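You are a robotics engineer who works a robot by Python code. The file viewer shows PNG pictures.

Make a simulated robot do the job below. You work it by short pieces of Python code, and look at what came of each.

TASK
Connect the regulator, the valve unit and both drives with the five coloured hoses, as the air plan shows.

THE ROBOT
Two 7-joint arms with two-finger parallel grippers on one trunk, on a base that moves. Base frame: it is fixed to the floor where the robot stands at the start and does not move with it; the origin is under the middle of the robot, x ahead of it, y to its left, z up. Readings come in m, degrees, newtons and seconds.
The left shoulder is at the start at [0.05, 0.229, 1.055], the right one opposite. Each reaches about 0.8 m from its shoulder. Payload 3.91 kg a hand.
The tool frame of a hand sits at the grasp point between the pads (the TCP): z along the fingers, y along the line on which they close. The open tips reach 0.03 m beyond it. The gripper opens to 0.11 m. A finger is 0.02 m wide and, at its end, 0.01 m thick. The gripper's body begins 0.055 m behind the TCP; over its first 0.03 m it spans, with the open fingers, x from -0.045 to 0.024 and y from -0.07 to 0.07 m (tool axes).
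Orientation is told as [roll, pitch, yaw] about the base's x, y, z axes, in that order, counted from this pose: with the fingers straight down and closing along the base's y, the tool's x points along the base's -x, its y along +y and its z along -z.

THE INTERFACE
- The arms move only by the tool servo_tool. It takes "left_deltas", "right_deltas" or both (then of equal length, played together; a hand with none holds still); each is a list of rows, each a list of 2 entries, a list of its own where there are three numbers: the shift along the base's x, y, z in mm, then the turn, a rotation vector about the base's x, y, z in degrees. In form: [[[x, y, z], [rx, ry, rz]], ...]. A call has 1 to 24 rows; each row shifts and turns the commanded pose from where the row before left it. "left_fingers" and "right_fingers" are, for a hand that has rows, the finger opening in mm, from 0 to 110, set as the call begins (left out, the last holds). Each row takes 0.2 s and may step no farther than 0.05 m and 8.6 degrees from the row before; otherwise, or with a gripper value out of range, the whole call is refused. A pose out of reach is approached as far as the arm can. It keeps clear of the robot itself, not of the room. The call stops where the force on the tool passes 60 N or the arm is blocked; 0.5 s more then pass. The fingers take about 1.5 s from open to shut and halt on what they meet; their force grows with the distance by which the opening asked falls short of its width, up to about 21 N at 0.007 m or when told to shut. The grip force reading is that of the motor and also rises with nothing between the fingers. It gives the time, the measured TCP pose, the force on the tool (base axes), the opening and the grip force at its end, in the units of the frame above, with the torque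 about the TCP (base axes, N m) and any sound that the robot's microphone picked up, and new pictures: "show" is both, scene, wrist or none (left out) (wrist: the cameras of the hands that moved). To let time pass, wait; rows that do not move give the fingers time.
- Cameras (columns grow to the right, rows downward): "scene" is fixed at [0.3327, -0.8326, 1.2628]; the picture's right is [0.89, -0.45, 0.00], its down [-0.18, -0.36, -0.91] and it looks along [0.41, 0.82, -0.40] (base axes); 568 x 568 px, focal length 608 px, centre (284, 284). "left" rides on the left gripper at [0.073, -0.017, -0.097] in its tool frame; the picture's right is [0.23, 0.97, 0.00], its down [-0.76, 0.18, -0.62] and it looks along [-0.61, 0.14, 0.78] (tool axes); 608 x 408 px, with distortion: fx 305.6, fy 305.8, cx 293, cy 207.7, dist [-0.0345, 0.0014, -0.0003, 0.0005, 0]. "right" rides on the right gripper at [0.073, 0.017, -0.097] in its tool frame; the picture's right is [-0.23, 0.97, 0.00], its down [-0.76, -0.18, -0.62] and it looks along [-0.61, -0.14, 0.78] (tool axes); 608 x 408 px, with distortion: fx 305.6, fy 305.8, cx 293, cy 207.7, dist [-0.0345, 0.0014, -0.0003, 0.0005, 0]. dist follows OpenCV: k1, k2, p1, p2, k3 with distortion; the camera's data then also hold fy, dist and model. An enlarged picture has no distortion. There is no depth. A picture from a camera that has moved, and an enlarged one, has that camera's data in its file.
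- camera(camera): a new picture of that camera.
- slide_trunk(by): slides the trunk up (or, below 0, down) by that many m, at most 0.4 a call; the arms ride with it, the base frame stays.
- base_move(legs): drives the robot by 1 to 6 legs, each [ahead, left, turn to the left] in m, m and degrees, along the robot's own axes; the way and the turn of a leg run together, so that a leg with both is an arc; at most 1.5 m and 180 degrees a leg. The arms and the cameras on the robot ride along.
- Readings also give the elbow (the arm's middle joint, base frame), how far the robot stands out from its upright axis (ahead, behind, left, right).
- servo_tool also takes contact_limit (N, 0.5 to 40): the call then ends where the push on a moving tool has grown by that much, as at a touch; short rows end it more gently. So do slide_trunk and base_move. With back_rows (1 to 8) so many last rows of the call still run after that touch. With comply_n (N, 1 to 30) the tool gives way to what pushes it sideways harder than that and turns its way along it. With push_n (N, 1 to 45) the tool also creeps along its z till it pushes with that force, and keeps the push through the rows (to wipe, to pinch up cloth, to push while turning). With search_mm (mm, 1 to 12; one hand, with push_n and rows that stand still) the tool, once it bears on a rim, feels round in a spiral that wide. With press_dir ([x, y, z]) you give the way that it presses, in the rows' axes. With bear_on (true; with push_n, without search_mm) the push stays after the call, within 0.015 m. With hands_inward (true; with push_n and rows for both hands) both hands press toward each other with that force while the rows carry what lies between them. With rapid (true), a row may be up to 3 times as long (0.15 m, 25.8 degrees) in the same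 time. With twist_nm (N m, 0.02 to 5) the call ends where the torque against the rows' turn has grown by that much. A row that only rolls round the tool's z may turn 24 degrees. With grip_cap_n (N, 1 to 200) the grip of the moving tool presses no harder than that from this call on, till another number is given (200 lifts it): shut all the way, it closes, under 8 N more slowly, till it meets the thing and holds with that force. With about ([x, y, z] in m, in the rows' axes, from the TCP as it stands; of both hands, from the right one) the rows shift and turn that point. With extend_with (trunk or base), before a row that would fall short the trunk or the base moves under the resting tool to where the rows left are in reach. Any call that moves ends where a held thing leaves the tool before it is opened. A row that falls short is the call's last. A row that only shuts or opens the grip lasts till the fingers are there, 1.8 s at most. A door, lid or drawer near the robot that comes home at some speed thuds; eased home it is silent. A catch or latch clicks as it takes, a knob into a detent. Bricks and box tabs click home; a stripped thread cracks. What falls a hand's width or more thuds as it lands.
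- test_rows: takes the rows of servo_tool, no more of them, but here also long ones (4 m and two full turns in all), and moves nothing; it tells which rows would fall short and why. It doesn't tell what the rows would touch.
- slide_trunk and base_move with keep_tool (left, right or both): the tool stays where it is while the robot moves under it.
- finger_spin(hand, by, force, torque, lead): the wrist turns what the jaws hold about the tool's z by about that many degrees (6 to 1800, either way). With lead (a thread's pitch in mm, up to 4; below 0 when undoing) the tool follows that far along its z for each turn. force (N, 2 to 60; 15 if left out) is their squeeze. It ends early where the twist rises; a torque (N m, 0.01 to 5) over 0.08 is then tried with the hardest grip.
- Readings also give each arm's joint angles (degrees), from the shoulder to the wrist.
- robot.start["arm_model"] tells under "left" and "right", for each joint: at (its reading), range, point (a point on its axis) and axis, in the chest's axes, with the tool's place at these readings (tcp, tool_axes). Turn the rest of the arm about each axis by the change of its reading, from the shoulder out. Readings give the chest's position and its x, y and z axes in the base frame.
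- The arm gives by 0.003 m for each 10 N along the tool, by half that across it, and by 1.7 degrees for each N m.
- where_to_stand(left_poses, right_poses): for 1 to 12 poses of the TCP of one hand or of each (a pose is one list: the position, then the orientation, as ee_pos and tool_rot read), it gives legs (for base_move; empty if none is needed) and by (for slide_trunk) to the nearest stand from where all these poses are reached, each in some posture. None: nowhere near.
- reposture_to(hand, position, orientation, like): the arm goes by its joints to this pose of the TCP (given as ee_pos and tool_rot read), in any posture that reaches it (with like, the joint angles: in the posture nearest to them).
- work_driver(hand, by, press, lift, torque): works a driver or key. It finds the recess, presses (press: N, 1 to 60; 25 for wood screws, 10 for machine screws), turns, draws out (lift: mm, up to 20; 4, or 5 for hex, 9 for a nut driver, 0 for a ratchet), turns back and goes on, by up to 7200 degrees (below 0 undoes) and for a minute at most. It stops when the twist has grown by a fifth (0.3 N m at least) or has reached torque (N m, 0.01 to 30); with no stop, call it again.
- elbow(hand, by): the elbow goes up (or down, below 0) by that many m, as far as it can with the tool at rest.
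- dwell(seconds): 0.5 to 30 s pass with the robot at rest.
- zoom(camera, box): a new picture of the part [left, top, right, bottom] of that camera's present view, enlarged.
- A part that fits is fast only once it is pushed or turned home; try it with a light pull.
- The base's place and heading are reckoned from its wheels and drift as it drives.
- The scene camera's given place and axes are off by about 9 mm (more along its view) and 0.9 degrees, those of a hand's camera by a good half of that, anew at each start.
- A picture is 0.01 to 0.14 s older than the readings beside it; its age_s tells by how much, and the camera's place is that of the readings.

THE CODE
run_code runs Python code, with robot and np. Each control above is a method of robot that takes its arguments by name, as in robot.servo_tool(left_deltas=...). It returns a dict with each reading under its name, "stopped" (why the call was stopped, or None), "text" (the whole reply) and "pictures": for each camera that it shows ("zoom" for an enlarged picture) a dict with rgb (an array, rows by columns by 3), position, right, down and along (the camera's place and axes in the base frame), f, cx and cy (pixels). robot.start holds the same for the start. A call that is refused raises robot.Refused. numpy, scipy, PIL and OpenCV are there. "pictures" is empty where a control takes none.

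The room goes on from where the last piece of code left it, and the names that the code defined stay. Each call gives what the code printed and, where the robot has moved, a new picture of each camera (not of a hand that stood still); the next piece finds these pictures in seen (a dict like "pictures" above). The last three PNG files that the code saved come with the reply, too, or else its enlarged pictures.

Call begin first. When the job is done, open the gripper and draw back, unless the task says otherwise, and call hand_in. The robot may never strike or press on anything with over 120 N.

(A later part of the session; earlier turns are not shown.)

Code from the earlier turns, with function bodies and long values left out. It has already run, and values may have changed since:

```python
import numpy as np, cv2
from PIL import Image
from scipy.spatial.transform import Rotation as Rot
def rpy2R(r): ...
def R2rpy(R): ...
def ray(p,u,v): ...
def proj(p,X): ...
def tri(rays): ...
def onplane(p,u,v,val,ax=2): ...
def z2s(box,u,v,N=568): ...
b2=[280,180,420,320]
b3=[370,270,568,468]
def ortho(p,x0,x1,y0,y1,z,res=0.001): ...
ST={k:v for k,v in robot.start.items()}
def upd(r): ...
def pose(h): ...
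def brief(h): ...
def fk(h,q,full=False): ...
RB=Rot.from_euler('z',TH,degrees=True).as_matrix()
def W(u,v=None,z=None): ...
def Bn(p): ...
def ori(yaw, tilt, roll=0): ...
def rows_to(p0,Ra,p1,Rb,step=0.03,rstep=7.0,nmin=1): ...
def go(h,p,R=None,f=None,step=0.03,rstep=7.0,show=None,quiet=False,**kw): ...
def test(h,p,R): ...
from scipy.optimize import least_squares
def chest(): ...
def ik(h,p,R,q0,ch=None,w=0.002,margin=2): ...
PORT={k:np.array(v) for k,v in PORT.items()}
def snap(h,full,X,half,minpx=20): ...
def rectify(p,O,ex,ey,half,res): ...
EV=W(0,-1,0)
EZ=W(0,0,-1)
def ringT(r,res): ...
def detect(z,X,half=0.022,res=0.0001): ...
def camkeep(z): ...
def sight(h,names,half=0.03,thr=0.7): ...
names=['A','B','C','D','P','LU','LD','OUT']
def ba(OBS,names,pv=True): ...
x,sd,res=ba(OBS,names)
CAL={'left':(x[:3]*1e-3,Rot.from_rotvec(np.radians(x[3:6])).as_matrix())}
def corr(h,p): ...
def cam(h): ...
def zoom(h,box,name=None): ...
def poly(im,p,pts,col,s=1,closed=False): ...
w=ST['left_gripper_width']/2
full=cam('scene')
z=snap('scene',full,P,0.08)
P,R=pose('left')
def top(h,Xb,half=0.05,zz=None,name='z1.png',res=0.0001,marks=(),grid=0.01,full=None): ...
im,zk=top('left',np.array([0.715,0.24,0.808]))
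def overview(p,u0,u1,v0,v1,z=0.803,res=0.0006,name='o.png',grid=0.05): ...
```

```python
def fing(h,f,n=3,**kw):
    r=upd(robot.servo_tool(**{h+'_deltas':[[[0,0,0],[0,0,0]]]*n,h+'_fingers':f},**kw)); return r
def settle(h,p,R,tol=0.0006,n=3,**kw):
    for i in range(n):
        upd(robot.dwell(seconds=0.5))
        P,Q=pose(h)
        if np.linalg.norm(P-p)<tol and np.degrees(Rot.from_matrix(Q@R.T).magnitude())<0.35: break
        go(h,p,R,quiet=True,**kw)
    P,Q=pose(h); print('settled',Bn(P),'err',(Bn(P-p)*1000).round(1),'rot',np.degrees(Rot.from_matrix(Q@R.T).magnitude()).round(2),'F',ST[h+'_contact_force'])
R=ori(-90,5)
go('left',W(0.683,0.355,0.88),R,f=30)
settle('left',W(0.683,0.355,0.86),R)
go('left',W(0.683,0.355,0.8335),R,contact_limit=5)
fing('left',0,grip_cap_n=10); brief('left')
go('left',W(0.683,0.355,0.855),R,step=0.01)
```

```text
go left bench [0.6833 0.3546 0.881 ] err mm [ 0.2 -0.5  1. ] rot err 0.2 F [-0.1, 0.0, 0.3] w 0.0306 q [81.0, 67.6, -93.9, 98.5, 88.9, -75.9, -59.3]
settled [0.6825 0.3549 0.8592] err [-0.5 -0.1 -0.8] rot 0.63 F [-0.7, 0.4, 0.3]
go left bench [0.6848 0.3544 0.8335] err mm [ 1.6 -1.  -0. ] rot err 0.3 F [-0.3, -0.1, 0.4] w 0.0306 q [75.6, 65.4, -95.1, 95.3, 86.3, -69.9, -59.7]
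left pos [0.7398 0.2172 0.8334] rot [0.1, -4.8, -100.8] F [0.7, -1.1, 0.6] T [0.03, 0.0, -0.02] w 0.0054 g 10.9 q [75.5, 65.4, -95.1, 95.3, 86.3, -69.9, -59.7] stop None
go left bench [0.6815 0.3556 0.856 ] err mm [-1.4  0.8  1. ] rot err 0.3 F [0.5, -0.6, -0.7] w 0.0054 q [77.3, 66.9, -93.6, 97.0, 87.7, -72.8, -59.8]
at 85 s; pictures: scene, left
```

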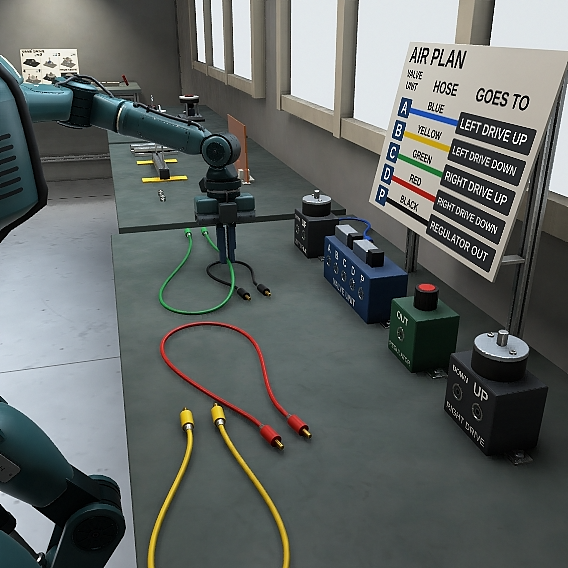

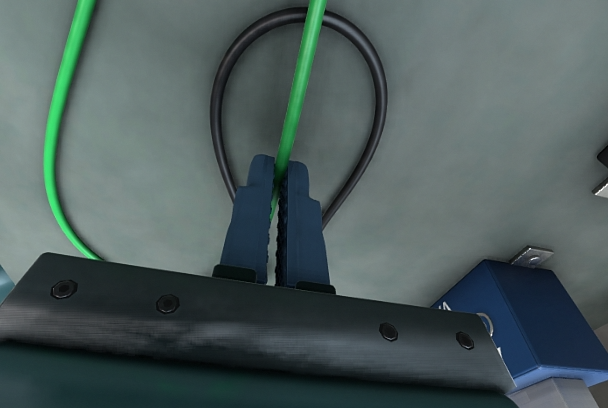

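```python
CMD={}
def resync(h): CMD[h]=pose(h)
def go(h,p,R=None,f=None,step=0.03,rstep=7.0,show=None,quiet=False,**kw):
    if h not in CMD: resync(h)
    p0,Ra=CMD[h]; p=np.array(p,float)
    if R is None: R=Ra
    rows=rows_to(p0,Ra,p,R,step,rstep); ok=True
    while rows:
        ch,rows=rows[:24],rows[24:]
        a={h+'_deltas':ch}
        if f is not None: a[h+'_fingers']=f
        if show and not rows: a['show']=show
        r=upd(robot.servo_tool(**a,**kw))
        if r['stopped']: print('STOPPED',r['stopped']); ok=False; break
    p1,R1=pose(h); er=np.degrees(Rot.from_matrix(R1@R.T).magnitude())
    if ok and np.linalg.norm(p1-p)<0.005 and er<2: CMD[h]=(p,R)
    else:
        resync(h)
        if ok: print('SHORT',[l for l in r['text'].split('\n') if 'short' in l]); quiet=False
    if not quiet:
        print('go',Bn(p1),'err',(Bn(p1-p)*1000).round(1),'rot',np.round(er,1),'F',Bn(ST[h+'_contact_force']).round(1),'w',ST[h+'_gripper_width'],'q',ST[h+'_joint angles'])
    return r
def rel(h,d,**kw): return go(h,CMD[h][0]+W(d),CMD[h][1],**kw)
upd(robot.dwell(seconds=0.5)); resync('left')
go('left',W(0.612,0.36,0.855),R,step=0.01)
go('left',W(0.612,0.36,0.836),R,step=0.006)
fing('left',22)
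go('left',W(0.612,0.36,0.90),R)
go('left',W(0.66,0.25,0.97),ori(-80,0),f=110)
_=overview(cam('left'),0.45,0.9,0.0,0.6)
```

```text
go [0.6122 0.3593 0.8548] err [ 0.2 -0.7 -0.2] rot 0.4 F [-0.4  0.2 -0.2] w 0.0054 q [74.6, 78.2, -93.8, 112.3, 84.0, -70.7, -55.8]
go [0.6121 0.3609 0.8357] err [ 0.1  0.9 -0.3] rot 0.4 F [ 0.4  0.7 -0.2] w 0.0054 q [72.4, 77.1, -94.8, 110.7, 82.7, -68.0, -56.1]
go [0.613  0.3593 0.9   ] err [ 1.  -0.7 -0. ] rot 0.4 F [0.1 0.7 0.3] w 0.0222 q [76.4, 79.8, -88.7, 114.3, 87.1, -77.0, -56.1]
go [0.6594 0.2509 0.9703] err [-0.6  0.9  0.3] rot 0.4 F [0.4 1.  0.4] w 0.1097 q [88.1, 58.1, -85.6, 112.3, 89.9, -92.8, -26.1]
at 92 s; pictures: scene, left, o.png
```

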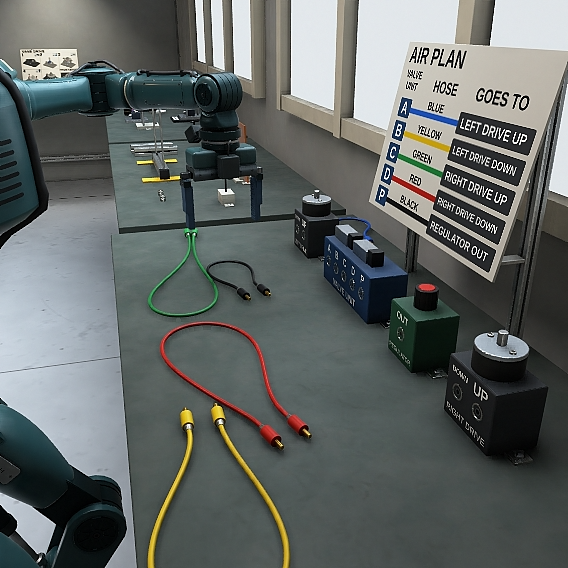

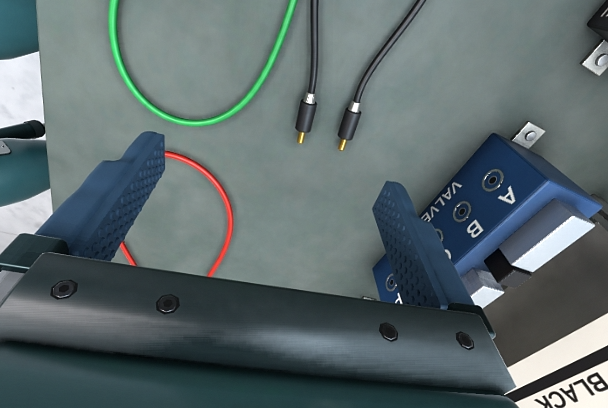

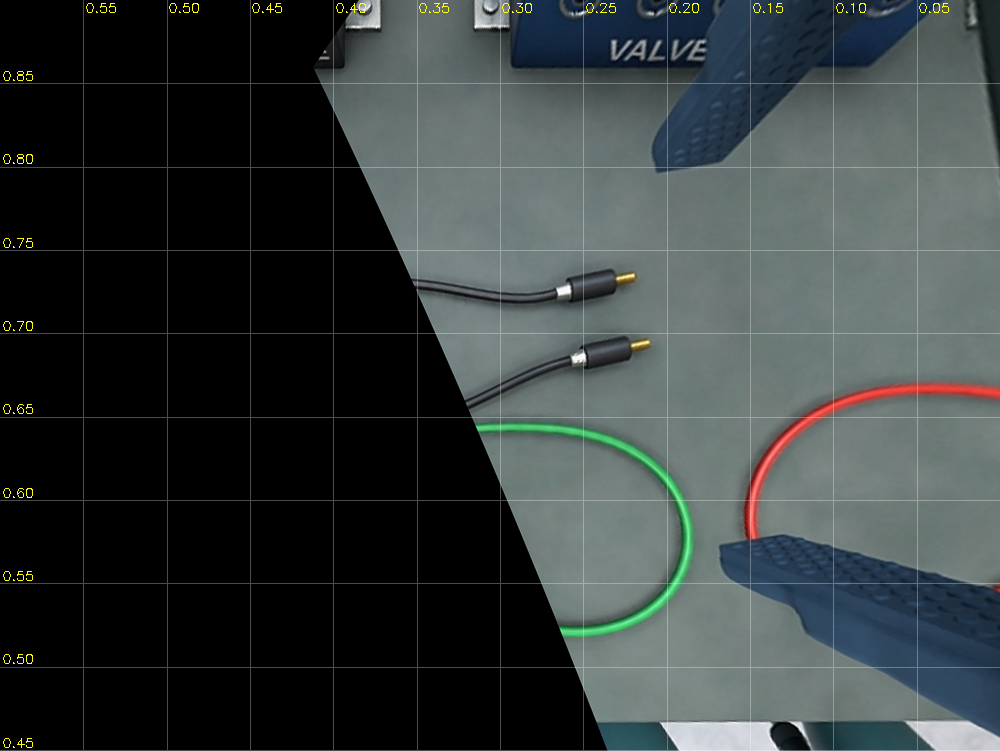

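```python
from scipy.ndimage import map_coordinates, gaussian_filter
DIM=dict(Lb=0.024,Rb=0.0075,Lp=0.014,rp=0.003)
def frame(a):
    a=a/np.linalg.norm(a); e1=np.cross([0,0,1.],a); e1/=np.linalg.norm(e1); return a,e1,np.cross(a,e1)
def adir(yaw,pit=0): return W(np.cos(np.radians(yaw))*np.cos(np.radians(pit)),np.sin(np.radians(yaw))*np.cos(np.radians(pit)),np.sin(np.radians(pit)))
def outline(p,F,a,D,parts='bpfr'):
    # 3D outline points with a neighbour point along the outline and an inner point
    a,e1,e2=frame(a); C=p['position']-F; ca=C@a; c1,c2=C@e1,C@e2; rho=np.hypot(c1,c2); ph=np.arctan2(c2,c1); out=[]
    def pt(s,r,t): return F+a*s+r*(np.cos(t)*e1+np.sin(t)*e2)
    def sides(s0,s1,r,n,tag):
        dl=np.arccos(min(1,r/rho))
        for sg in(-1,1):
            for s in np.linspace(s0,s1,n): out.append((pt(s,r,ph+sg*dl),pt(s+1e-4,r,ph+sg*dl),tag))
    def cap(s,r,near,n,tag,span=1.1):
        for t in np.linspace(-span,span,n):
            t=t+ph+(0 if near else np.pi); out.append((pt(s,r,t),pt(s,r,t+0.02),tag))
    if 'b' in parts: sides(-D['Lb']+0.002,-0.002,D['Rb'],10,'b')
    if 'p' in parts:
        sides(D['Lp']*0.55,D['Lp']-0.0015,D['rp'],6,'p')
        cap(D['Lp']-0.0002,D['rp']-0.0006,ca<D['Lp'],7,'t',1.0)
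    if 'f' in parts: cap(-0.0003,D['Rb']-0.0003,ca<0,12,'f',1.2)
    if 'r' in parts:
        dl=[0.9,1.05,1.2]
        for t in dl+[-x for x in dl]:
            t=t+ph+(0 if ca>-D['Lb'] else np.pi); out.append((pt(-D['Lb']+0.0003,D['Rb']-0.0003,t),pt(-D['Lb']+0.0003,D['Rb']-0.0003,t+0.02),'r'))
    return np.array([o[0] for o in out]),np.array([o[1] for o in out]),[o[2] for o in out]
def drawplug(p,F,a,D=None,s=1,col=(255,0,255),im=None):
    D=D or DIM
    if im is None: im=cv2.resize(p['rgb'],None,fx=s,fy=s,interpolation=cv2.INTER_CUBIC)
    a,e1,e2=frame(a); t=np.linspace(0,2*np.pi,40)[:,None]; ring=np.cos(t)*e1+np.sin(t)*e2
    for (s0,s1,r) in((-D['Lb'],0,D['Rb']),(0,D['Lp'],D['rp'])):
        pts=np.vstack([F+a*s0+r*ring,F+a*s1+r*ring]); uv=proj(p,pts)*s-0.5
        hull=cv2.convexHull((uv*16).astype(np.int32)); cv2.polylines(im,[hull],True,col,1,cv2.LINE_AA,4)
    return im
def fitplug(pics,model,x0,parts='bpfr',rng=(0.003,0.0015,0.0008,0.0005),prior=None):
    x=np.array(x0,float)
    if isinstance(parts,str): parts=[parts]*len(pics)
    G=[gaussian_filter(p['rgb'].astype(np.float32),(1.0,1.0,0)) for p in pics]
    for rg in rng:
        tg=[]
        F,a,D=model(x)
        for p,g,pa in zip(pics,G,parts):
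            A,B,tag=outline(p,F,a,D,pa); ua,ub=proj(p,A),proj(p,B); t=ub-ua; t/=np.linalg.norm(t,axis=1)[:,None]; nn=np.stack([-t[:,1],t[:,0]],1)
            ppm=p['f']/((F-p['position'])@p['along']); ss=np.linspace(-rg,rg,41)*ppm
            Q=ua[:,None,:]+ss[None,:,None]*nn[:,None,:]-0.5
            def samp(Q): return np.stack([map_coordinates(g[:,:,c],[Q[...,1],Q[...,0]],order=1,mode='nearest') for c in range(3)],-1)
            d=samp(Q+nn[:,None,:]*1.5)-samp(Q-nn[:,None,:]*1.5)
            mag=np.sqrt((d**2).sum(-1)+4*((d-d.mean(-1,keepdims=True))**2).sum(-1))*np.exp(-0.5*(ss/(rg*ppm))**2)
            j=mag.argmax(1); w=np.clip(mag.max(1)/25,0,1)
            tg.append((ua+ss[j][:,None]*nn,nn,w,ppm))
        def f(x):
            F,a,D=model(x); res=[]
            for p,(T,nn,w,ppm),pa in zip(pics,tg,parts):
                A,_,_=outline(p,F,a,D,pa); res.append(((proj(p,A)-T)*nn).sum(1)/ppm*1000*w)
            if prior is not None: res.append(prior(x))
            return np.concatenate(res)
        s=least_squares(f,x,loss='soft_l1',f_scale=0.1,diff_step=None); x=s.x
    return x,np.median(np.abs(s.fun))
def mfull(x): return W(x[:3]*1e-3),adir(x[3],x[4]),dict(Lb=x[5]*1e-3,Rb=x[6]*1e-3,Lp=x[7]*1e-3,rp=x[8]*1e-3)
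pics=[]
for pp,R in((W(0.728,0.20,0.88),ori(-80,-5)),(W(0.74,0.24,0.87),ori(-15,15)),(W(0.70,0.25,0.87),ori(-140,15))):
    go('left',pp,R,f=80); upd(robot.dwell(seconds=0.5))
    pics.append(snap('left',cam('left'),W(0.728,0.241,0.8075),0.028))
x0=[728.6,234.5,807.0,-77,0,24,7.5,14,3]
xs,e=fitplug(pics,mfull,x0); print(xs,e)
Image.fromarray(np.vstack([drawplug(p,*mfull(xs)) for p in pics])).save('z1.png')
```

```text
go [0.7292 0.1995 0.8803] err [ 1.2 -0.5  0.3] rot 0.4 F [-1.9 -0.9  0.4] w 0.0814 q [80.2, 39.1, -90.8, 91.6, 79.9, -87.9, -27.0]
go [0.7398 0.2391 0.8699] err [-0.2 -0.9 -0.1] rot 0.3 F [-0.7  0.1  0.9] w 0.0797 q [72.7, 52.8, -85.1, 101.5, 68.9, -71.0, 35.9]
go [0.6988 0.2509 0.8694] err [-1.2  0.9 -0.6] rot 0.4 F [-0.5 -0.2 -0.4] w 0.0797 q [74.3, 50.5, -85.1, 89.4, 94.9, -85.4, -102.3]
[730.6205 232.9613 804.5864 -79.5093   0.5196  26.3871   7.4455  14.1107   2.2597] 0.07940997521642429
at 102 s; pictures: scene, left, z1.png
```

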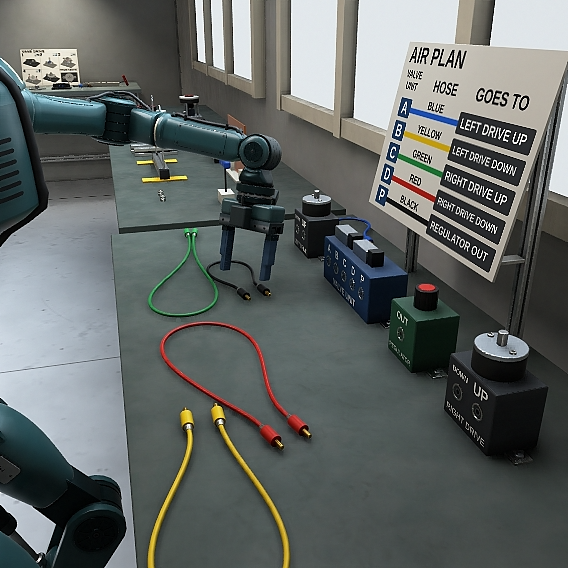

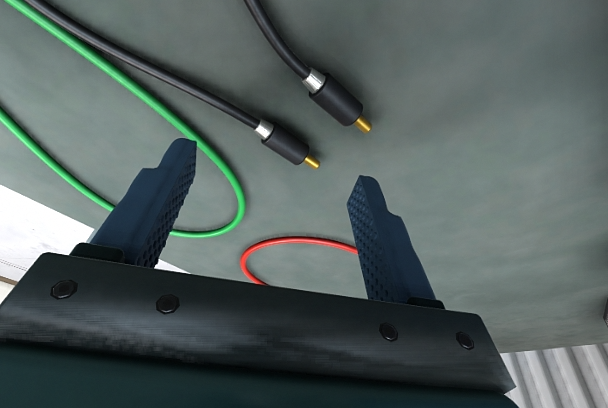

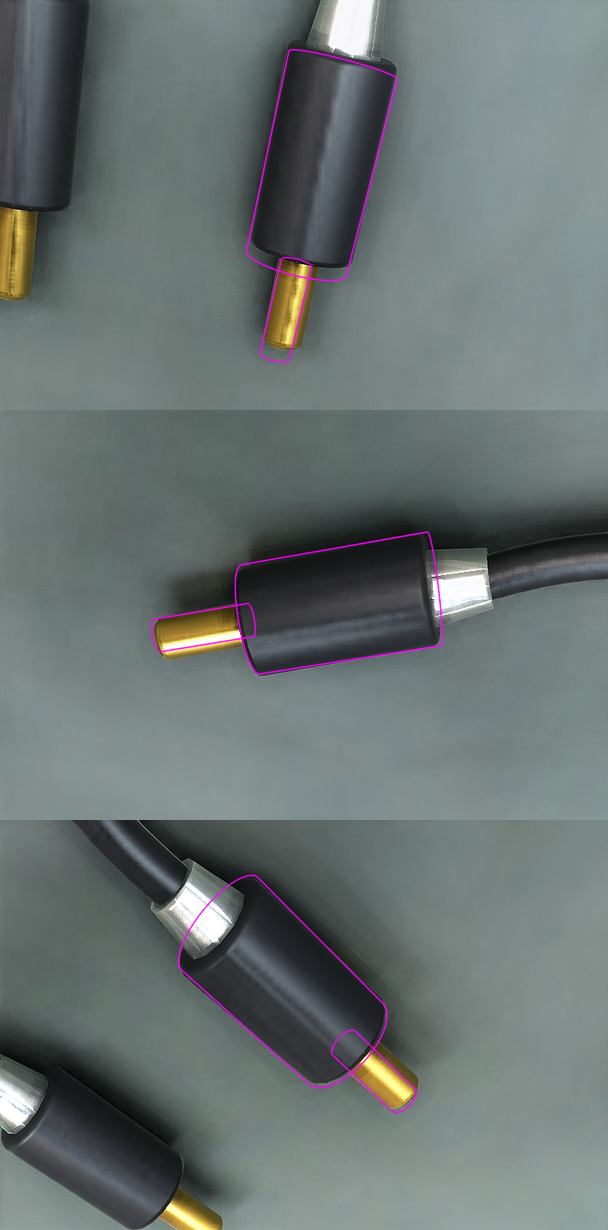

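```python
ims=[]
for p in pics:
    m=lambda x:(W(x[0]*1e-3,x[1]*1e-3,x[6]*1e-3),adir(x[2],0),dict(Lb=x[3]*1e-3,Rb=0.0075,Lp=x[4]*1e-3,rp=x[5]*1e-3))
    xs,e=fitplug([p],m,[730,234,-79,26,14,3,805.5],prior=lambda x:np.array([(x[5]-3)*3]),rng=(0.002,0.001,0.0006,0.0004)); print(xs,e, Bn(p['position'])); ims.append(drawplug(p,*m(xs)))
Image.fromarray(np.vstack(ims)).save('z1.png')
```

```text
[731.0077 233.4506 -79.3466  27.3466  14.1438   2.4293 800.538 ] 0.05647826210693788 [0.7023 0.2731 0.9866]
[730.7178 232.5643 -79.0416  26.6215  13.7683   2.381  804.5767] 0.04958436456169243 [0.6329 0.2556 0.9441]
[730.2864 232.4725 -79.984   26.7928  14.3754   2.1445 803.7709] 0.08787860749874676 [0.7718 0.3308 0.9443]
at 102 s; pictures: z1.png
```

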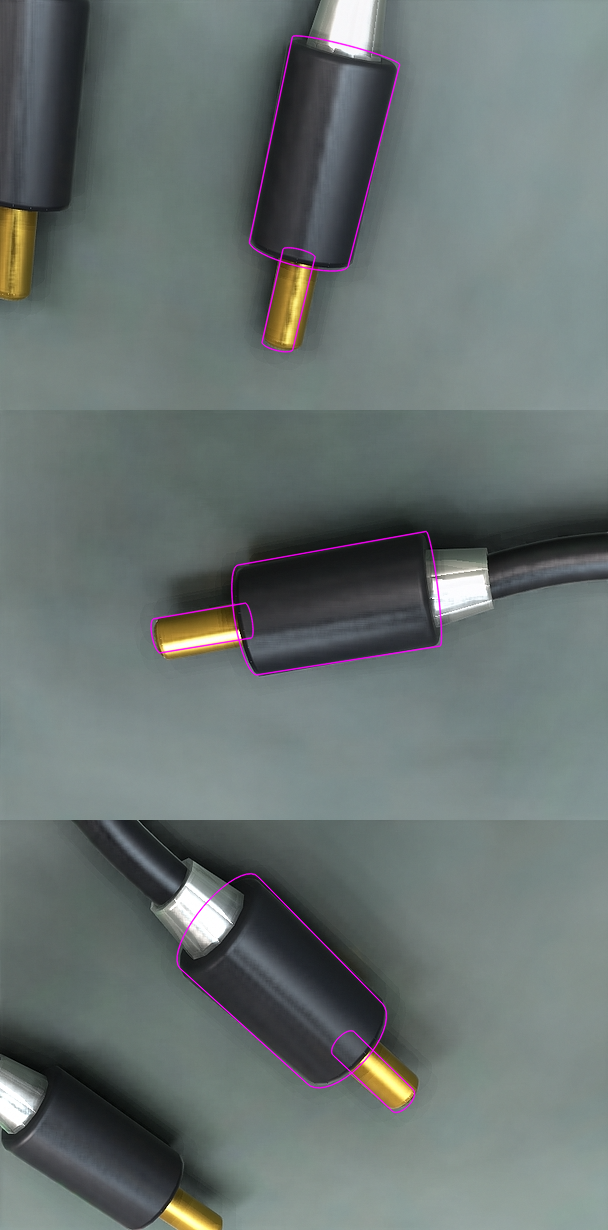

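```python
DIM=dict(Lb=0.026,Rb=0.0075,Lp=0.014,rp=0.003); ZP=0.8048; TILT=15; GB=0.0155; GZ=0.0283
def brass(rgb):
    r,g,b=[rgb[:,:,i].astype(np.float32) for i in range(3)]
    c=np.clip((np.minimum(r,g)-b)/(g+25)*4-0.25,0,1)*np.clip((r-g)/(g+25)*10+1.0,0,1)
    c=cv2.morphologyEx(c,cv2.MORPH_CLOSE,cv2.getStructuringElement(cv2.MORPH_ELLIPSE,(13,13)))
    return c*150
def fitplug(pics,model,x0,parts='bpfr',rng=(0.003,0.0015,0.0008,0.0005),prior=None):
    x=np.array(x0,float)
    if isinstance(parts,str): parts=[parts]*len(pics)
    G=[gaussian_filter(p['rgb'].astype(np.float32),(1.0,1.0,0)) for p in pics]; BR=[gaussian_filter(brass(p['rgb']),1.0) for p in pics]
    for rg in rng:
        tg=[]
        F,a,D=model(x)
        for p,g,br,pa in zip(pics,G,BR,parts):
            A,B,tag=outline(p,F,a,D,pa); ua,ub=proj(p,A),proj(p,B); t=ub-ua; t/=np.linalg.norm(t,axis=1)[:,None]; nn=np.stack([-t[:,1],t[:,0]],1)
            isp=np.array([k in'pt' for k in tag]); cen=proj(p,F+a*D['Lp']*0.7); nn*=np.where(((ua-cen)*nn).sum(1)<0,-1,1)[:,None]
            ppm=p['f']/((F-p['position'])@p['along']); ss=np.linspace(-rg,rg,41)*ppm
            Q=ua[:,None,:]+ss[None,:,None]*nn[:,None,:]-0.5
            def s1(im,Q): return map_coordinates(im,[Q[...,1],Q[...,0]],order=1,mode='nearest')
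            def samp(Q): return np.stack([s1(g[:,:,c],Q) for c in range(3)],-1)
            o=nn[:,None,:]*1.5; d=samp(Q+o)-samp(Q-o)
            mag=np.sqrt((d**2).sum(-1)+4*((d-d.mean(-1,keepdims=True))**2).sum(-1))
            mb=np.clip(s1(br,Q-o)-s1(br,Q+o),0,None)
            mag=np.where(isp[:,None],mb,mag)*np.exp(-0.5*(ss/(rg*ppm))**2)
            j=mag.argmax(1); w=np.clip(mag.max(1)/25,0,1)
            tg.append((ua+ss[j][:,None]*nn,nn,w,ppm))
        def f(x):
            F,a,D=model(x); res=[]
            for p,(T,nn,w,ppm),pa in zip(pics,tg,parts):
                A,_,_=outline(p,F,a,D,pa); res.append(((proj(p,A)-T)*nn).sum(1)/ppm*1000*w)
            if prior is not None: res.append(prior(x))
            return np.concatenate(res)
        s=least_squares(f,x,loss='soft_l1',f_scale=0.1); x=s.x
    return x,np.median(np.abs(s.fun))
def mtab(x): return W(x[0]*1e-3,x[1]*1e-3,ZP),adir(x[2],0),DIM
def grasp_pose(F,yaw,tilt=None,gb=None):
    R=ori(yaw,TILT if tilt is None else tilt); G=F-(GB if gb is None else gb)*adir(yaw); return G-GZ*R[:,2],R
def measure(u,v,yaw,name='z1.png',rng=(0.004,0.002,0.001,0.0005)):
    upd(robot.dwell(seconds=0.5))
    z=snap('left',cam('left'),W(u,v,ZP)-0.006*adir(yaw),0.03)
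    xs,e=fitplug([z],mtab,[u*1e3,v*1e3,yaw],rng=rng); print('plug',xs,round(e,3))
    Image.fromarray(drawplug(z,*mtab(xs))[::-1,::-1]).save(name)
    return xs[0]*1e-3,xs[1]*1e-3,xs[2]
def hover(u,v,yaw,h=0.035,f=45,tilt=None):
    P,R=grasp_pose(W(u,v,ZP),yaw,tilt); go('left',P+[0,0,h],R,f=f); return measure(u,v,yaw)
pl=hover(0.7305,0.2328,-79.4)
```

```text
go [0.7258 0.2559 0.8672] err [-0.5  0.7  0.1] rot 0.2 F [ 0.8 -0.1  0.1] w 0.0445 q [73.4, 55.3, -85.0, 93.5, 90.3, -70.8, -43.2]
plug [730.8774 234.9162 -78.0664] 0.088
at 104 s; pictures: scene, left, z1.png
```

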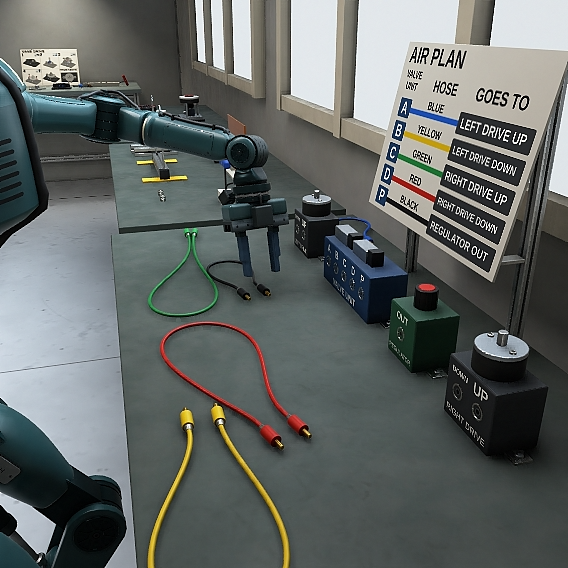

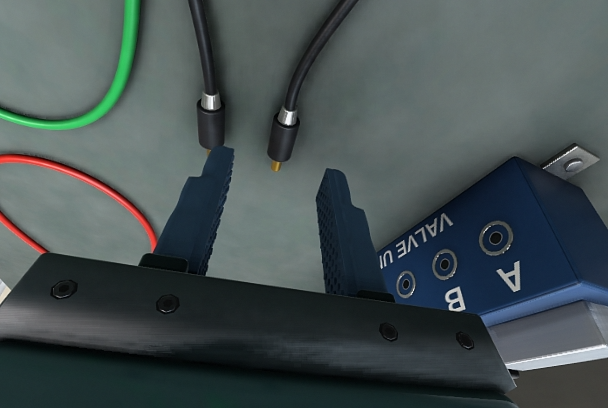

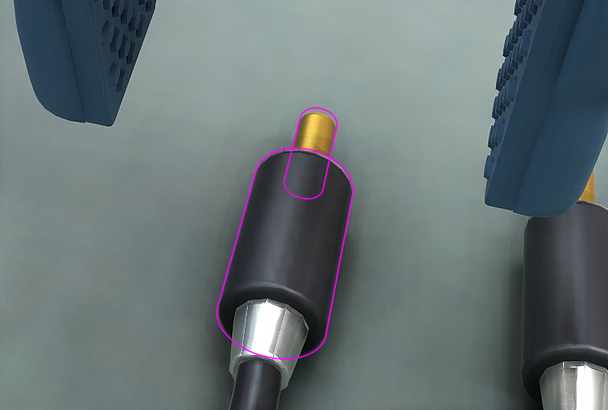

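```python
def grab(u,v,yaw,f=28,tilt=None,gb=None):
    P,R=grasp_pose(W(u,v,ZP),yaw,tilt,gb)
    go('left',P+[0,0,0.02],R,f=f,quiet=True)
    go('left',P+[0,0,0.006],R,step=0.007,contact_limit=5,quiet=True)
    go('left',P,R,step=0.002,contact_limit=4)
    fing('left',0,grip_cap_n=200); brief('left')
def mhand_factory():
    P,R=pose('left')
    # x: barrel front in tool (x,y,z mm), pitch offset, yaw offset (deg)
    def m(x):
        t=np.radians(x[3]); a=np.array([-np.cos(t),np.sin(np.radians(x[4])),np.sin(t)]); a/=np.linalg.norm(a)
        return P+R@(x[:3]*1e-3),R@a,DIM
    return m
def nominal(tilt=None,gb=None):
    t=np.radians(TILT if tilt is None else tilt); g=(GB if gb is None else gb)*1e3
    return np.array([-g*np.cos(t),0,GZ*1e3+g*np.sin(t),np.degrees(t),0])
grab(0.7307,0.2337,-79)
z0=zoom('left',[230,120,330,187])
rel('left',[0,0,0.04],step=0.01)
upd(robot.dwell(seconds=0.5))
m=mhand_factory(); xh=nominal()
z1=zoom('left',[230,120,330,187])
zs=snap('scene',cam('scene'),m(xh)[0],0.04)
Image.fromarray(np.vstack([z0['rgb'][::-1,::-1],drawplug(z1,*m(xh))[::-1,::-1]])).save('z1.png')
Image.fromarray(drawplug(zs,*m(xh))).save('z2.png')
```

```text
go [0.7253 0.2564 0.831 ] err [-1.   0.3 -1.1] rot 0.2 F [0.  0.4 0.4] w 0.0284 q [69.5, 54.2, -85.8, 91.1, 88.4, -66.9, -44.4]
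left pos [0.7609 0.1133 0.831 ] rot [-0.2, -15.1, -89.9] F [0.3, -0.4, 0.1] T [0.02, 0.0, 0.0] w 0.0136 g 21.4 q [69.5, 54.2, -85.8, 91.1, 88.4, -66.9, -44.4] stop None
go [0.7249 0.2571 0.8719] err [-1.5  1.  -0.2] rot 0.2 F [ 0.2 -0.1  0.4] w 0.0136 q [72.8, 55.6, -83.5, 93.9, 90.0, -71.8, -42.7]
at 111 s; pictures: scene, left, z1.png, z2.png
```

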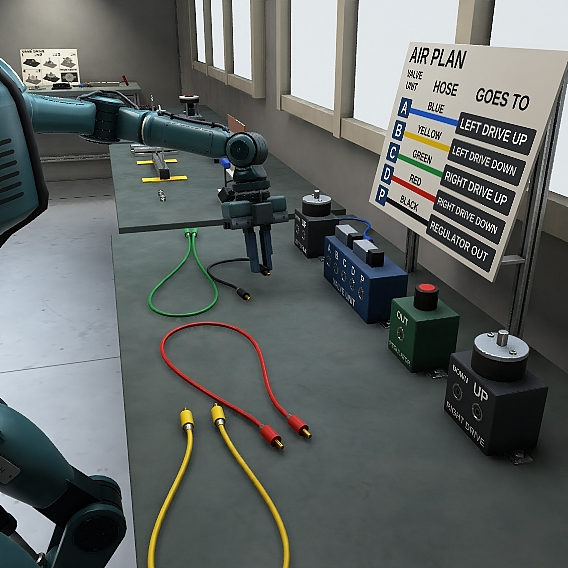

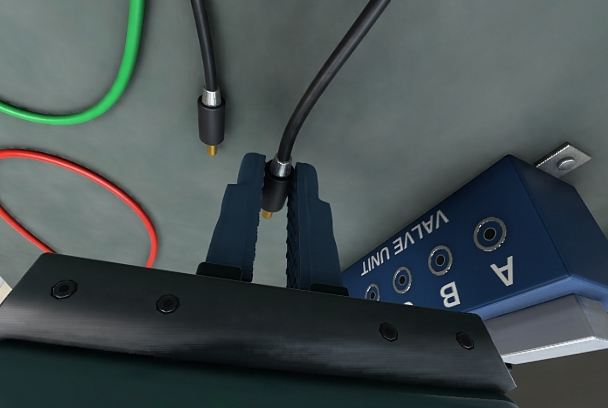

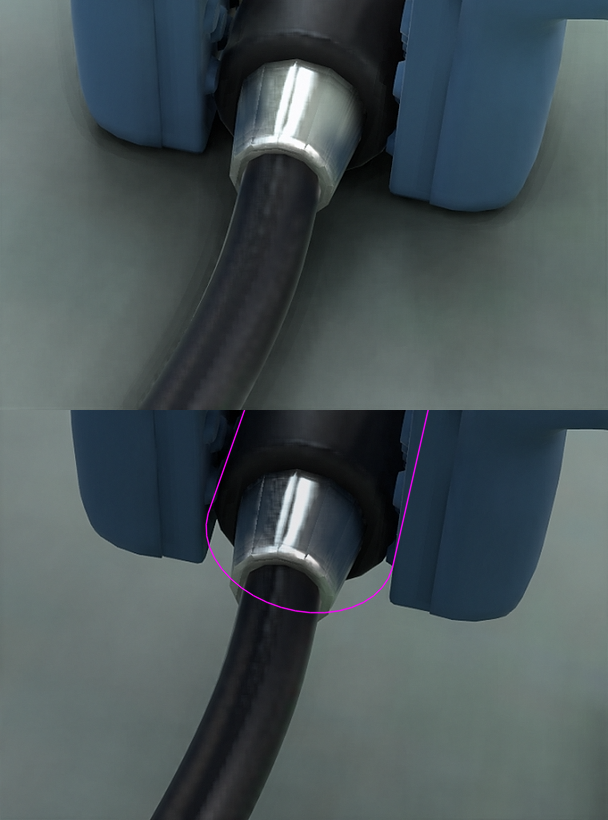

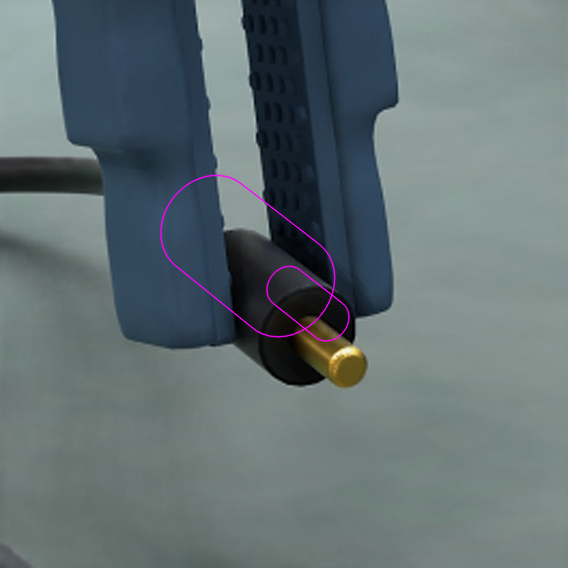

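```python
full=robot.camera(camera='scene')['pictures']['scene']
SO={}; ims=[]
init={'A':(b2,(196,328)),'B':(b2,(227,358)),'C':(b2,(258,390)),'D':(b2,(292,425)),'P':(b2,(328,461)),'LD':(b2,(70,198)),'LU':(b2,(95,223)),'OUT':(b3,(88,183)),'RD':(b3,(250,350)),'RU':(b3,(307,407))}
for k,(b,a) in init.items():
    o,d=ray(full,*z2s(b,*a)); ob,db=Bn(o),Bn(d); X=W(ob+db*(0.862-ob[0])/db[0])
    z=snap('scene',full,X,0.03,minpx=40)
    mx,Y,r=detect(z,X,half=0.012); SO[k]=proj(full,Y); print(k,round(mx,2),Bn(Y),PORT[k])
# the other black plug, seen by the wrist camera and by the scene camera
zl=snap('left',cam('left'),W(0.690,0.229,ZP),0.03); xs,e=fitplug([zl],mtab,[691.5,223.5,-79]); print(xs,e)
o,d=ray(full,245.5,295); X=o+d*(ZP-o[2])/d[2]; zs=snap('scene',full,X,0.03,minpx=40); Xb=Bn(X)
xs2,e=fitplug([zs],mtab,[Xb[0]*1e3,Xb[1]*1e3,-79],rng=(0.004,0.002,0.001,0.0005),prior=lambda x:np.array([(x[2]-xs[2])*0.5])); print(xs2,e)
Image.fromarray(np.vstack([drawplug(zl,*mtab(xs))[:,:568],drawplug(zs,*mtab(xs2))])).save('z1.png')
```

```text
A 0.78 [0.862  0.2593 0.8354] [0.8616 0.2624 0.8424]
B 0.83 [0.862  0.2193 0.8359] [0.8618 0.2224 0.8423]
C 0.89 [0.862  0.1795 0.8363] [0.862  0.1824 0.8422]
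D 0.91 [0.862  0.1394 0.8368] [0.8622 0.1424 0.8421]
P 0.92 [0.862  0.0994 0.8372] [0.8625 0.1023 0.842 ]
LD 0.72 [0.862  0.4617 0.8331] [0.8607 0.464  0.8428]
LU 0.74 [0.862  0.4175 0.8336] [0.8609 0.4202 0.8427]
OUT 0.95 [ 0.862  -0.0501  0.8389] [ 0.8632 -0.0481  0.8416]
RD 0.96 [ 0.862  -0.2073  0.8407] [ 0.863 -0.206  0.844]
RU 0.96 [ 0.862  -0.251   0.8412] [ 0.863 -0.25   0.844]
[690.0672 223.917  -77.5063] 0.07028319253584792
[689.1216 209.0028 -77.1981] 0.12274396152325268
at 111 s; pictures: z1.png
```

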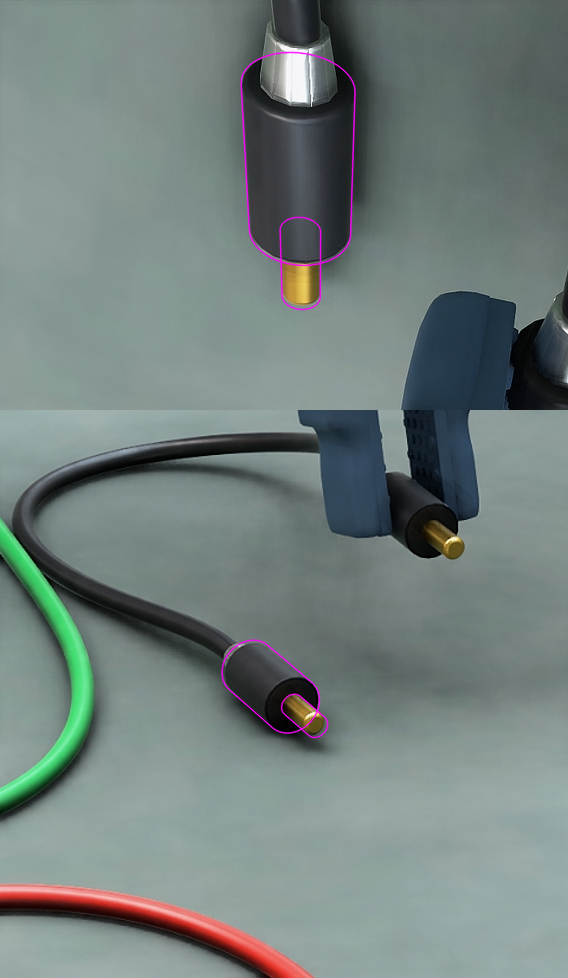

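```python
SRAW=full
PTS=[(W(PORT[k]),SO[k]) for k in names]+[(mtab(xs)[0],proj(full,mtab(xs2)[0]))]
def solve_scene(PTS):
    def f(x):
        CAL['scene']=(x[:3]*1e-3,Rot.from_rotvec(np.radians(x[3:])).as_matrix()); p=corr('scene',SRAW)
        return np.r_[np.concatenate([(proj(p,X)-uv)/(0.1 if i<8 else 0.4) for i,(X,uv) in enumerate(PTS)]),x[:3]/[6,6,12],x[3:]/0.7]
    s=least_squares(f,np.zeros(6)); print(s.x,f(s.x)[:-6].round(1))
solve_scene(PTS)
scn=corr('scene',SRAW)
for k in('RD','RU'):
    o,d=ray(scn,*SO[k]); ob,db=Bn(o),Bn(d); uu=0.864; PORT[k]=ob+db*(uu-ob[0])/db[0]; print(k,PORT[k])
YAW=0.28
def ins_pose(port,gap,xh,tilt=None):
    # tool pose that puts the barrel front `gap` before the face, plug axis along the port axis
    R=ori(YAW-xh[4],xh[3]); F=W(PORT[port])-gap*adir(YAW)
    return F-R@(xh[:3]*1e-3),R
P,R=ins_pose('P',0.06,xh)
go('left',W(0.75,0.16,0.875),ori(-40,15),step=0.02,rstep=6)
go('left',P,R,step=0.02,rstep=6)
```

```text
[ -1.2613   3.4159 -13.0677   0.5107  -0.0428   0.0235] [-0.2 -0.2 -0.3 -0.2 -0.1 -0.  -0.3 -0.2 -0.1 -0.3  0.1  0.2  0.3  0.2  0.4  0.5  0.8  0.1]
RD [ 0.864  -0.2066  0.8413]
RU [ 0.864  -0.2511  0.8414]
go [0.7498 0.1605 0.8741] err [-0.2  0.5 -0.9] rot 0.2 F [-1.1  0.3  0.4] w 0.0136 q [76.2, 42.4, -87.6, 96.8, 74.8, -69.9, 15.8]
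go [0.7797 0.1019 0.8706] err [0.  0.  1.2] rot 0.2 F [0.3 0.4 0.2] w 0.0136 q [75.2, 26.9, -86.7, 86.8, 63.6, -78.5, 62.1]
at 114 s; pictures: scene, left
```

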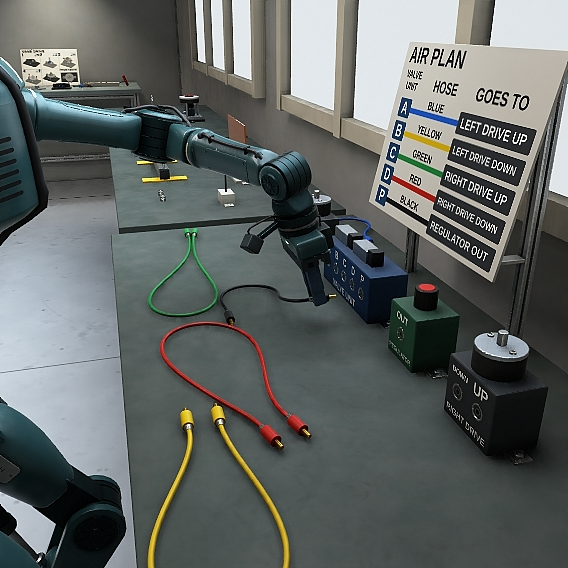

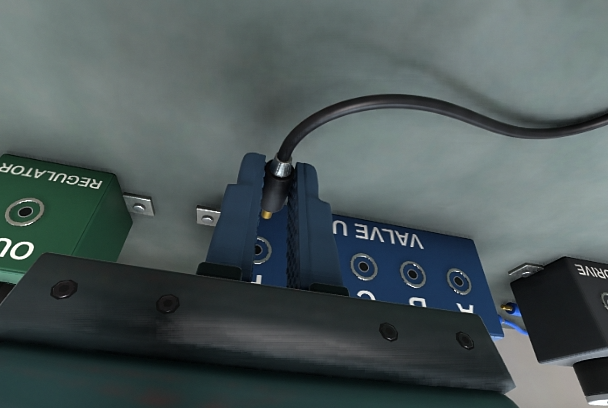

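```python
DIM['Lp']=0.0135
def regist(full,ports,quiet=False):
    # shift of the wrist camera's place that brings the seen ports onto the port map
    rs=[]
    for k in ports:
        X=W(PORT[k]); z=snap('left',full,X,0.02)
        if z is None: continue
        mx,Y,r=detect(z,X,half=0.012)
        if mx>0.8: rs.append((k,X,(Y-z['position'])/np.linalg.norm(Y-z['position'])))
    o=full['position']
    f=lambda x:np.r_[np.concatenate([np.cross(X-o-x*1e-3,d)*1e3/0.1 for k,X,d in rs]+[np.zeros(0)]),x/1.0]
    s=least_squares(f,np.zeros(3))
    if not quiet: print('regist',[k for k,_,_ in rs],Bn(s.x).round(2),'res',(np.abs(s.fun[:-3]).max()*0.1).round(2) if rs else None)
    return s.x*1e-3
def mport(x): return W(x[:3]*1e-3),adir(x[3],x[4]),DIM
def align(port,xh,ports,use_scene=True,parts=('pfb','p')):
    upd(robot.dwell(seconds=0.5))
    F,a,_=mhand_factory()(xh); full=cam('left'); dlt=regist(full,ports)
    zl=snap('left',full,F,0.022); zl['position']=zl['position']+dlt
    pics=[zl]; ab=Bn(a); x0=np.r_[Bn(F+dlt)*1e3,np.degrees(np.arctan2(ab[1],ab[0])),np.degrees(np.arcsin(ab[2]))]
    if use_scene: zs=snap('scene',cam('scene'),F+0.005*a,0.03,minpx=30); pics.append(zs)
    P,R=pose('left')
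    pr=lambda x:np.r_[(x[:3]-x0[:3])*0.03,(x[3]-x0[3])*0.2,(x[4]-x0[4])*0.08]
    xs,e=fitplug(pics,mport,x0,parts=list(parts)[:len(pics)],prior=pr,rng=(0.003,0.0015,0.0008,0.0005))
    F1,a1,_=mport(xs); tip=Bn(F1+a1*DIM['Lp']-W(PORT[port]))*1e3
    at=R.T@a1; xn=np.r_[R.T@(F1-dlt-P)*1e3,np.degrees(np.arctan2(at[2],-at[0])),np.degrees(np.arcsin(at[1]))]
    print('fit',round(e,3),'tip-port mm',tip.round(2),'yaw,pitch',xs[3:].round(1),'in hand',xn.round(1))
    ims=[]
    for p in pics:
        im=drawplug(p,F1,a1); t=np.linspace(0,2*np.pi,30)[:,None]
        poly(im,p,W(PORT[port])+0.0037*(np.cos(t)*EV+np.sin(t)*EZ),(0,255,0)); poly(im,p,[W(PORT[port]),W(PORT[port])-0.04*adir(YAW)],(0,255,0)); ims.append(im)
    ims[0]=ims[0][::-1,::-1]; H=max(i.shape[0] for i in ims)
    Image.fromarray(np.hstack([np.pad(i,((0,H-i.shape[0]),(0,0),(0,0))) for i in ims])).save('z1.png')
    return tip,xs,xn
P,R=ins_pose('P',0.024,xh); go('left',P,R,step=0.01,contact_limit=5)
tip,xs,xn=align('P',xh,['P','D','C','B','OUT'])
```

```text
go [0.8144 0.1018 0.8687] err [-1.2 -0.3 -0.7] rot 0.3 F [-0.7  0.1  0. ] w 0.0136 q [75.8, 22.8, -86.6, 76.2, 65.3, -76.2, 55.7]
regist ['C', 'B'] [-0.13  0.8  -0.27] res 0.04
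fit 0.069 tip-port mm [-10.02  -0.61   0.46] yaw,pitch [-2.1  0.6] in hand [-16.9  -0.5  31.5  14.5  -2.1]
at 117 s; pictures: scene, left, z1.png
```

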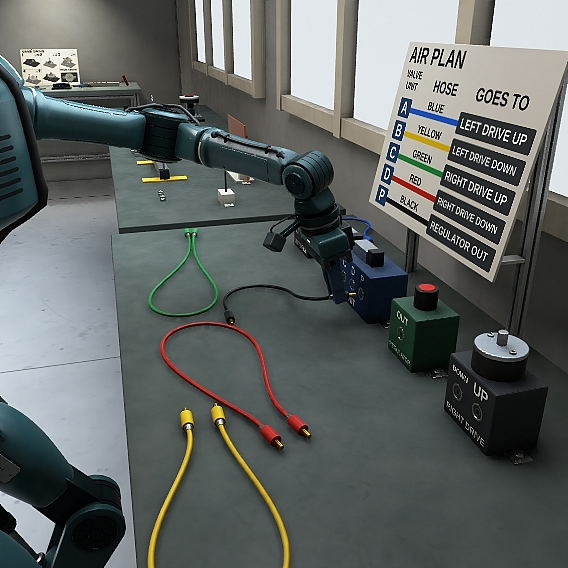

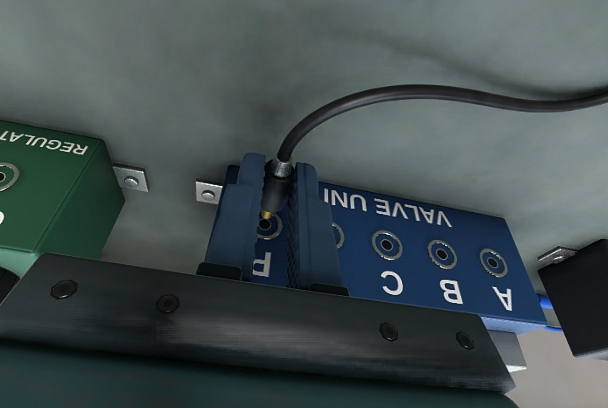

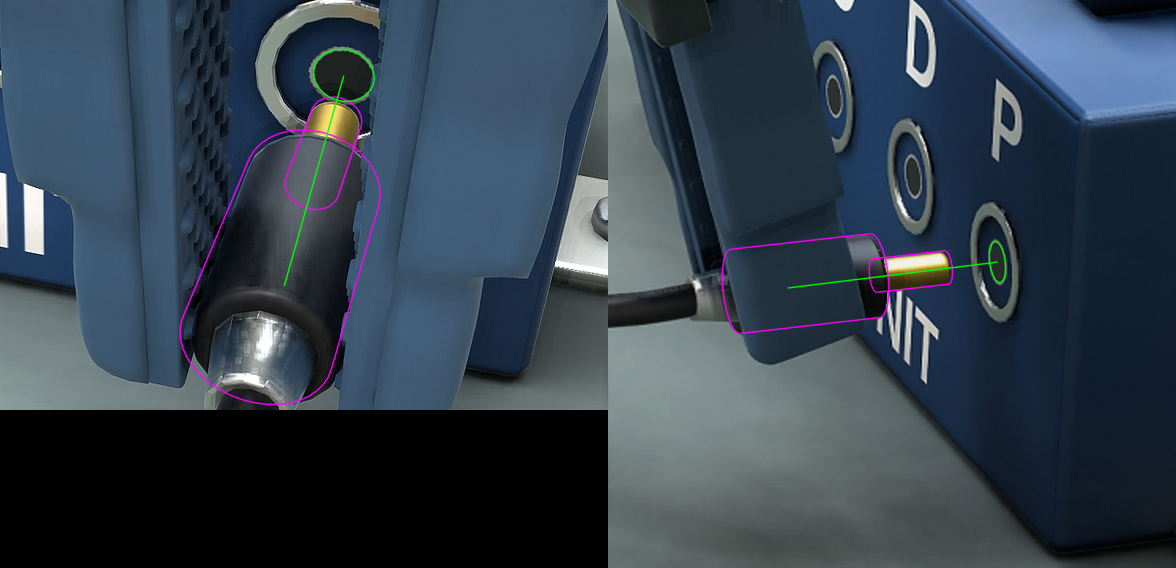

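```python
rel('left',[0.007,0.0005,-0.0004],step=0.004,contact_limit=4)
tip,xs,xn=align('P',xh,['P','D','C','B','OUT'],parts=('pf','p'))
u0=Bn(pose('left')[0])[0]+(-tip[0])*1e-3
def feed(n,d=0.002,lim=8):
    for i in range(n):
        r=rel('left',[d,-d*np.tan(np.radians(-YAW)),0],step=0.001,contact_limit=lim,quiet=True)
        print('depth %.1f'%((Bn(pose('left')[0])[0]-u0)*1e3),'F',Bn(ST['left_contact_force']).round(1),'T',Bn(ST['left_ft_torque']).round(2),[l for l in r['text'].split('\n') if 'sound' in l or 'heard' in l or 'click' in l])
        if r['stopped']: break
    return r
if np.hypot(tip[1],tip[2])<0.7: r=feed(6)
```

```text
go [0.8225 0.1034 0.8686] err [-0.2  0.9 -0.4] rot 0.2 F [-0.2  0.5  0.1] w 0.0136 q [75.9, 22.0, -86.3, 74.0, 65.6, -75.8, 54.4]
regist ['C', 'B'] [ 0.5  -0.17  1.06] res 0.01
fit 0.078 tip-port mm [-3.21 -0.51  0.3 ] yaw,pitch [-1.5  0.7] in hand [-15.   -0.8  32.6  14.4  -1.5]
depth -2.0 F [-0.2  0.6 -0.3] T [ 0.03 -0.03  0.  ] []
depth -0.9 F [0.8 0.2 0.2] T [ 0.01 -0.03  0.  ] []
depth 2.6 F [-0.9 -1.  -1.1] T [-0.04  0.03 -0.04] []
depth 3.7 F [-2.6 -1.4  0.9] T [-0.04  0.08 -0.03] []
depth 6.5 F [-2.9 -0.2  0.6] T [-0.04  0.06 -0.01] []
depth 7.1 F [-4.9 -1.2  1.2] T [-0.03  0.14  0.  ] []
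at 123 s; pictures: scene, left, z1.png
```

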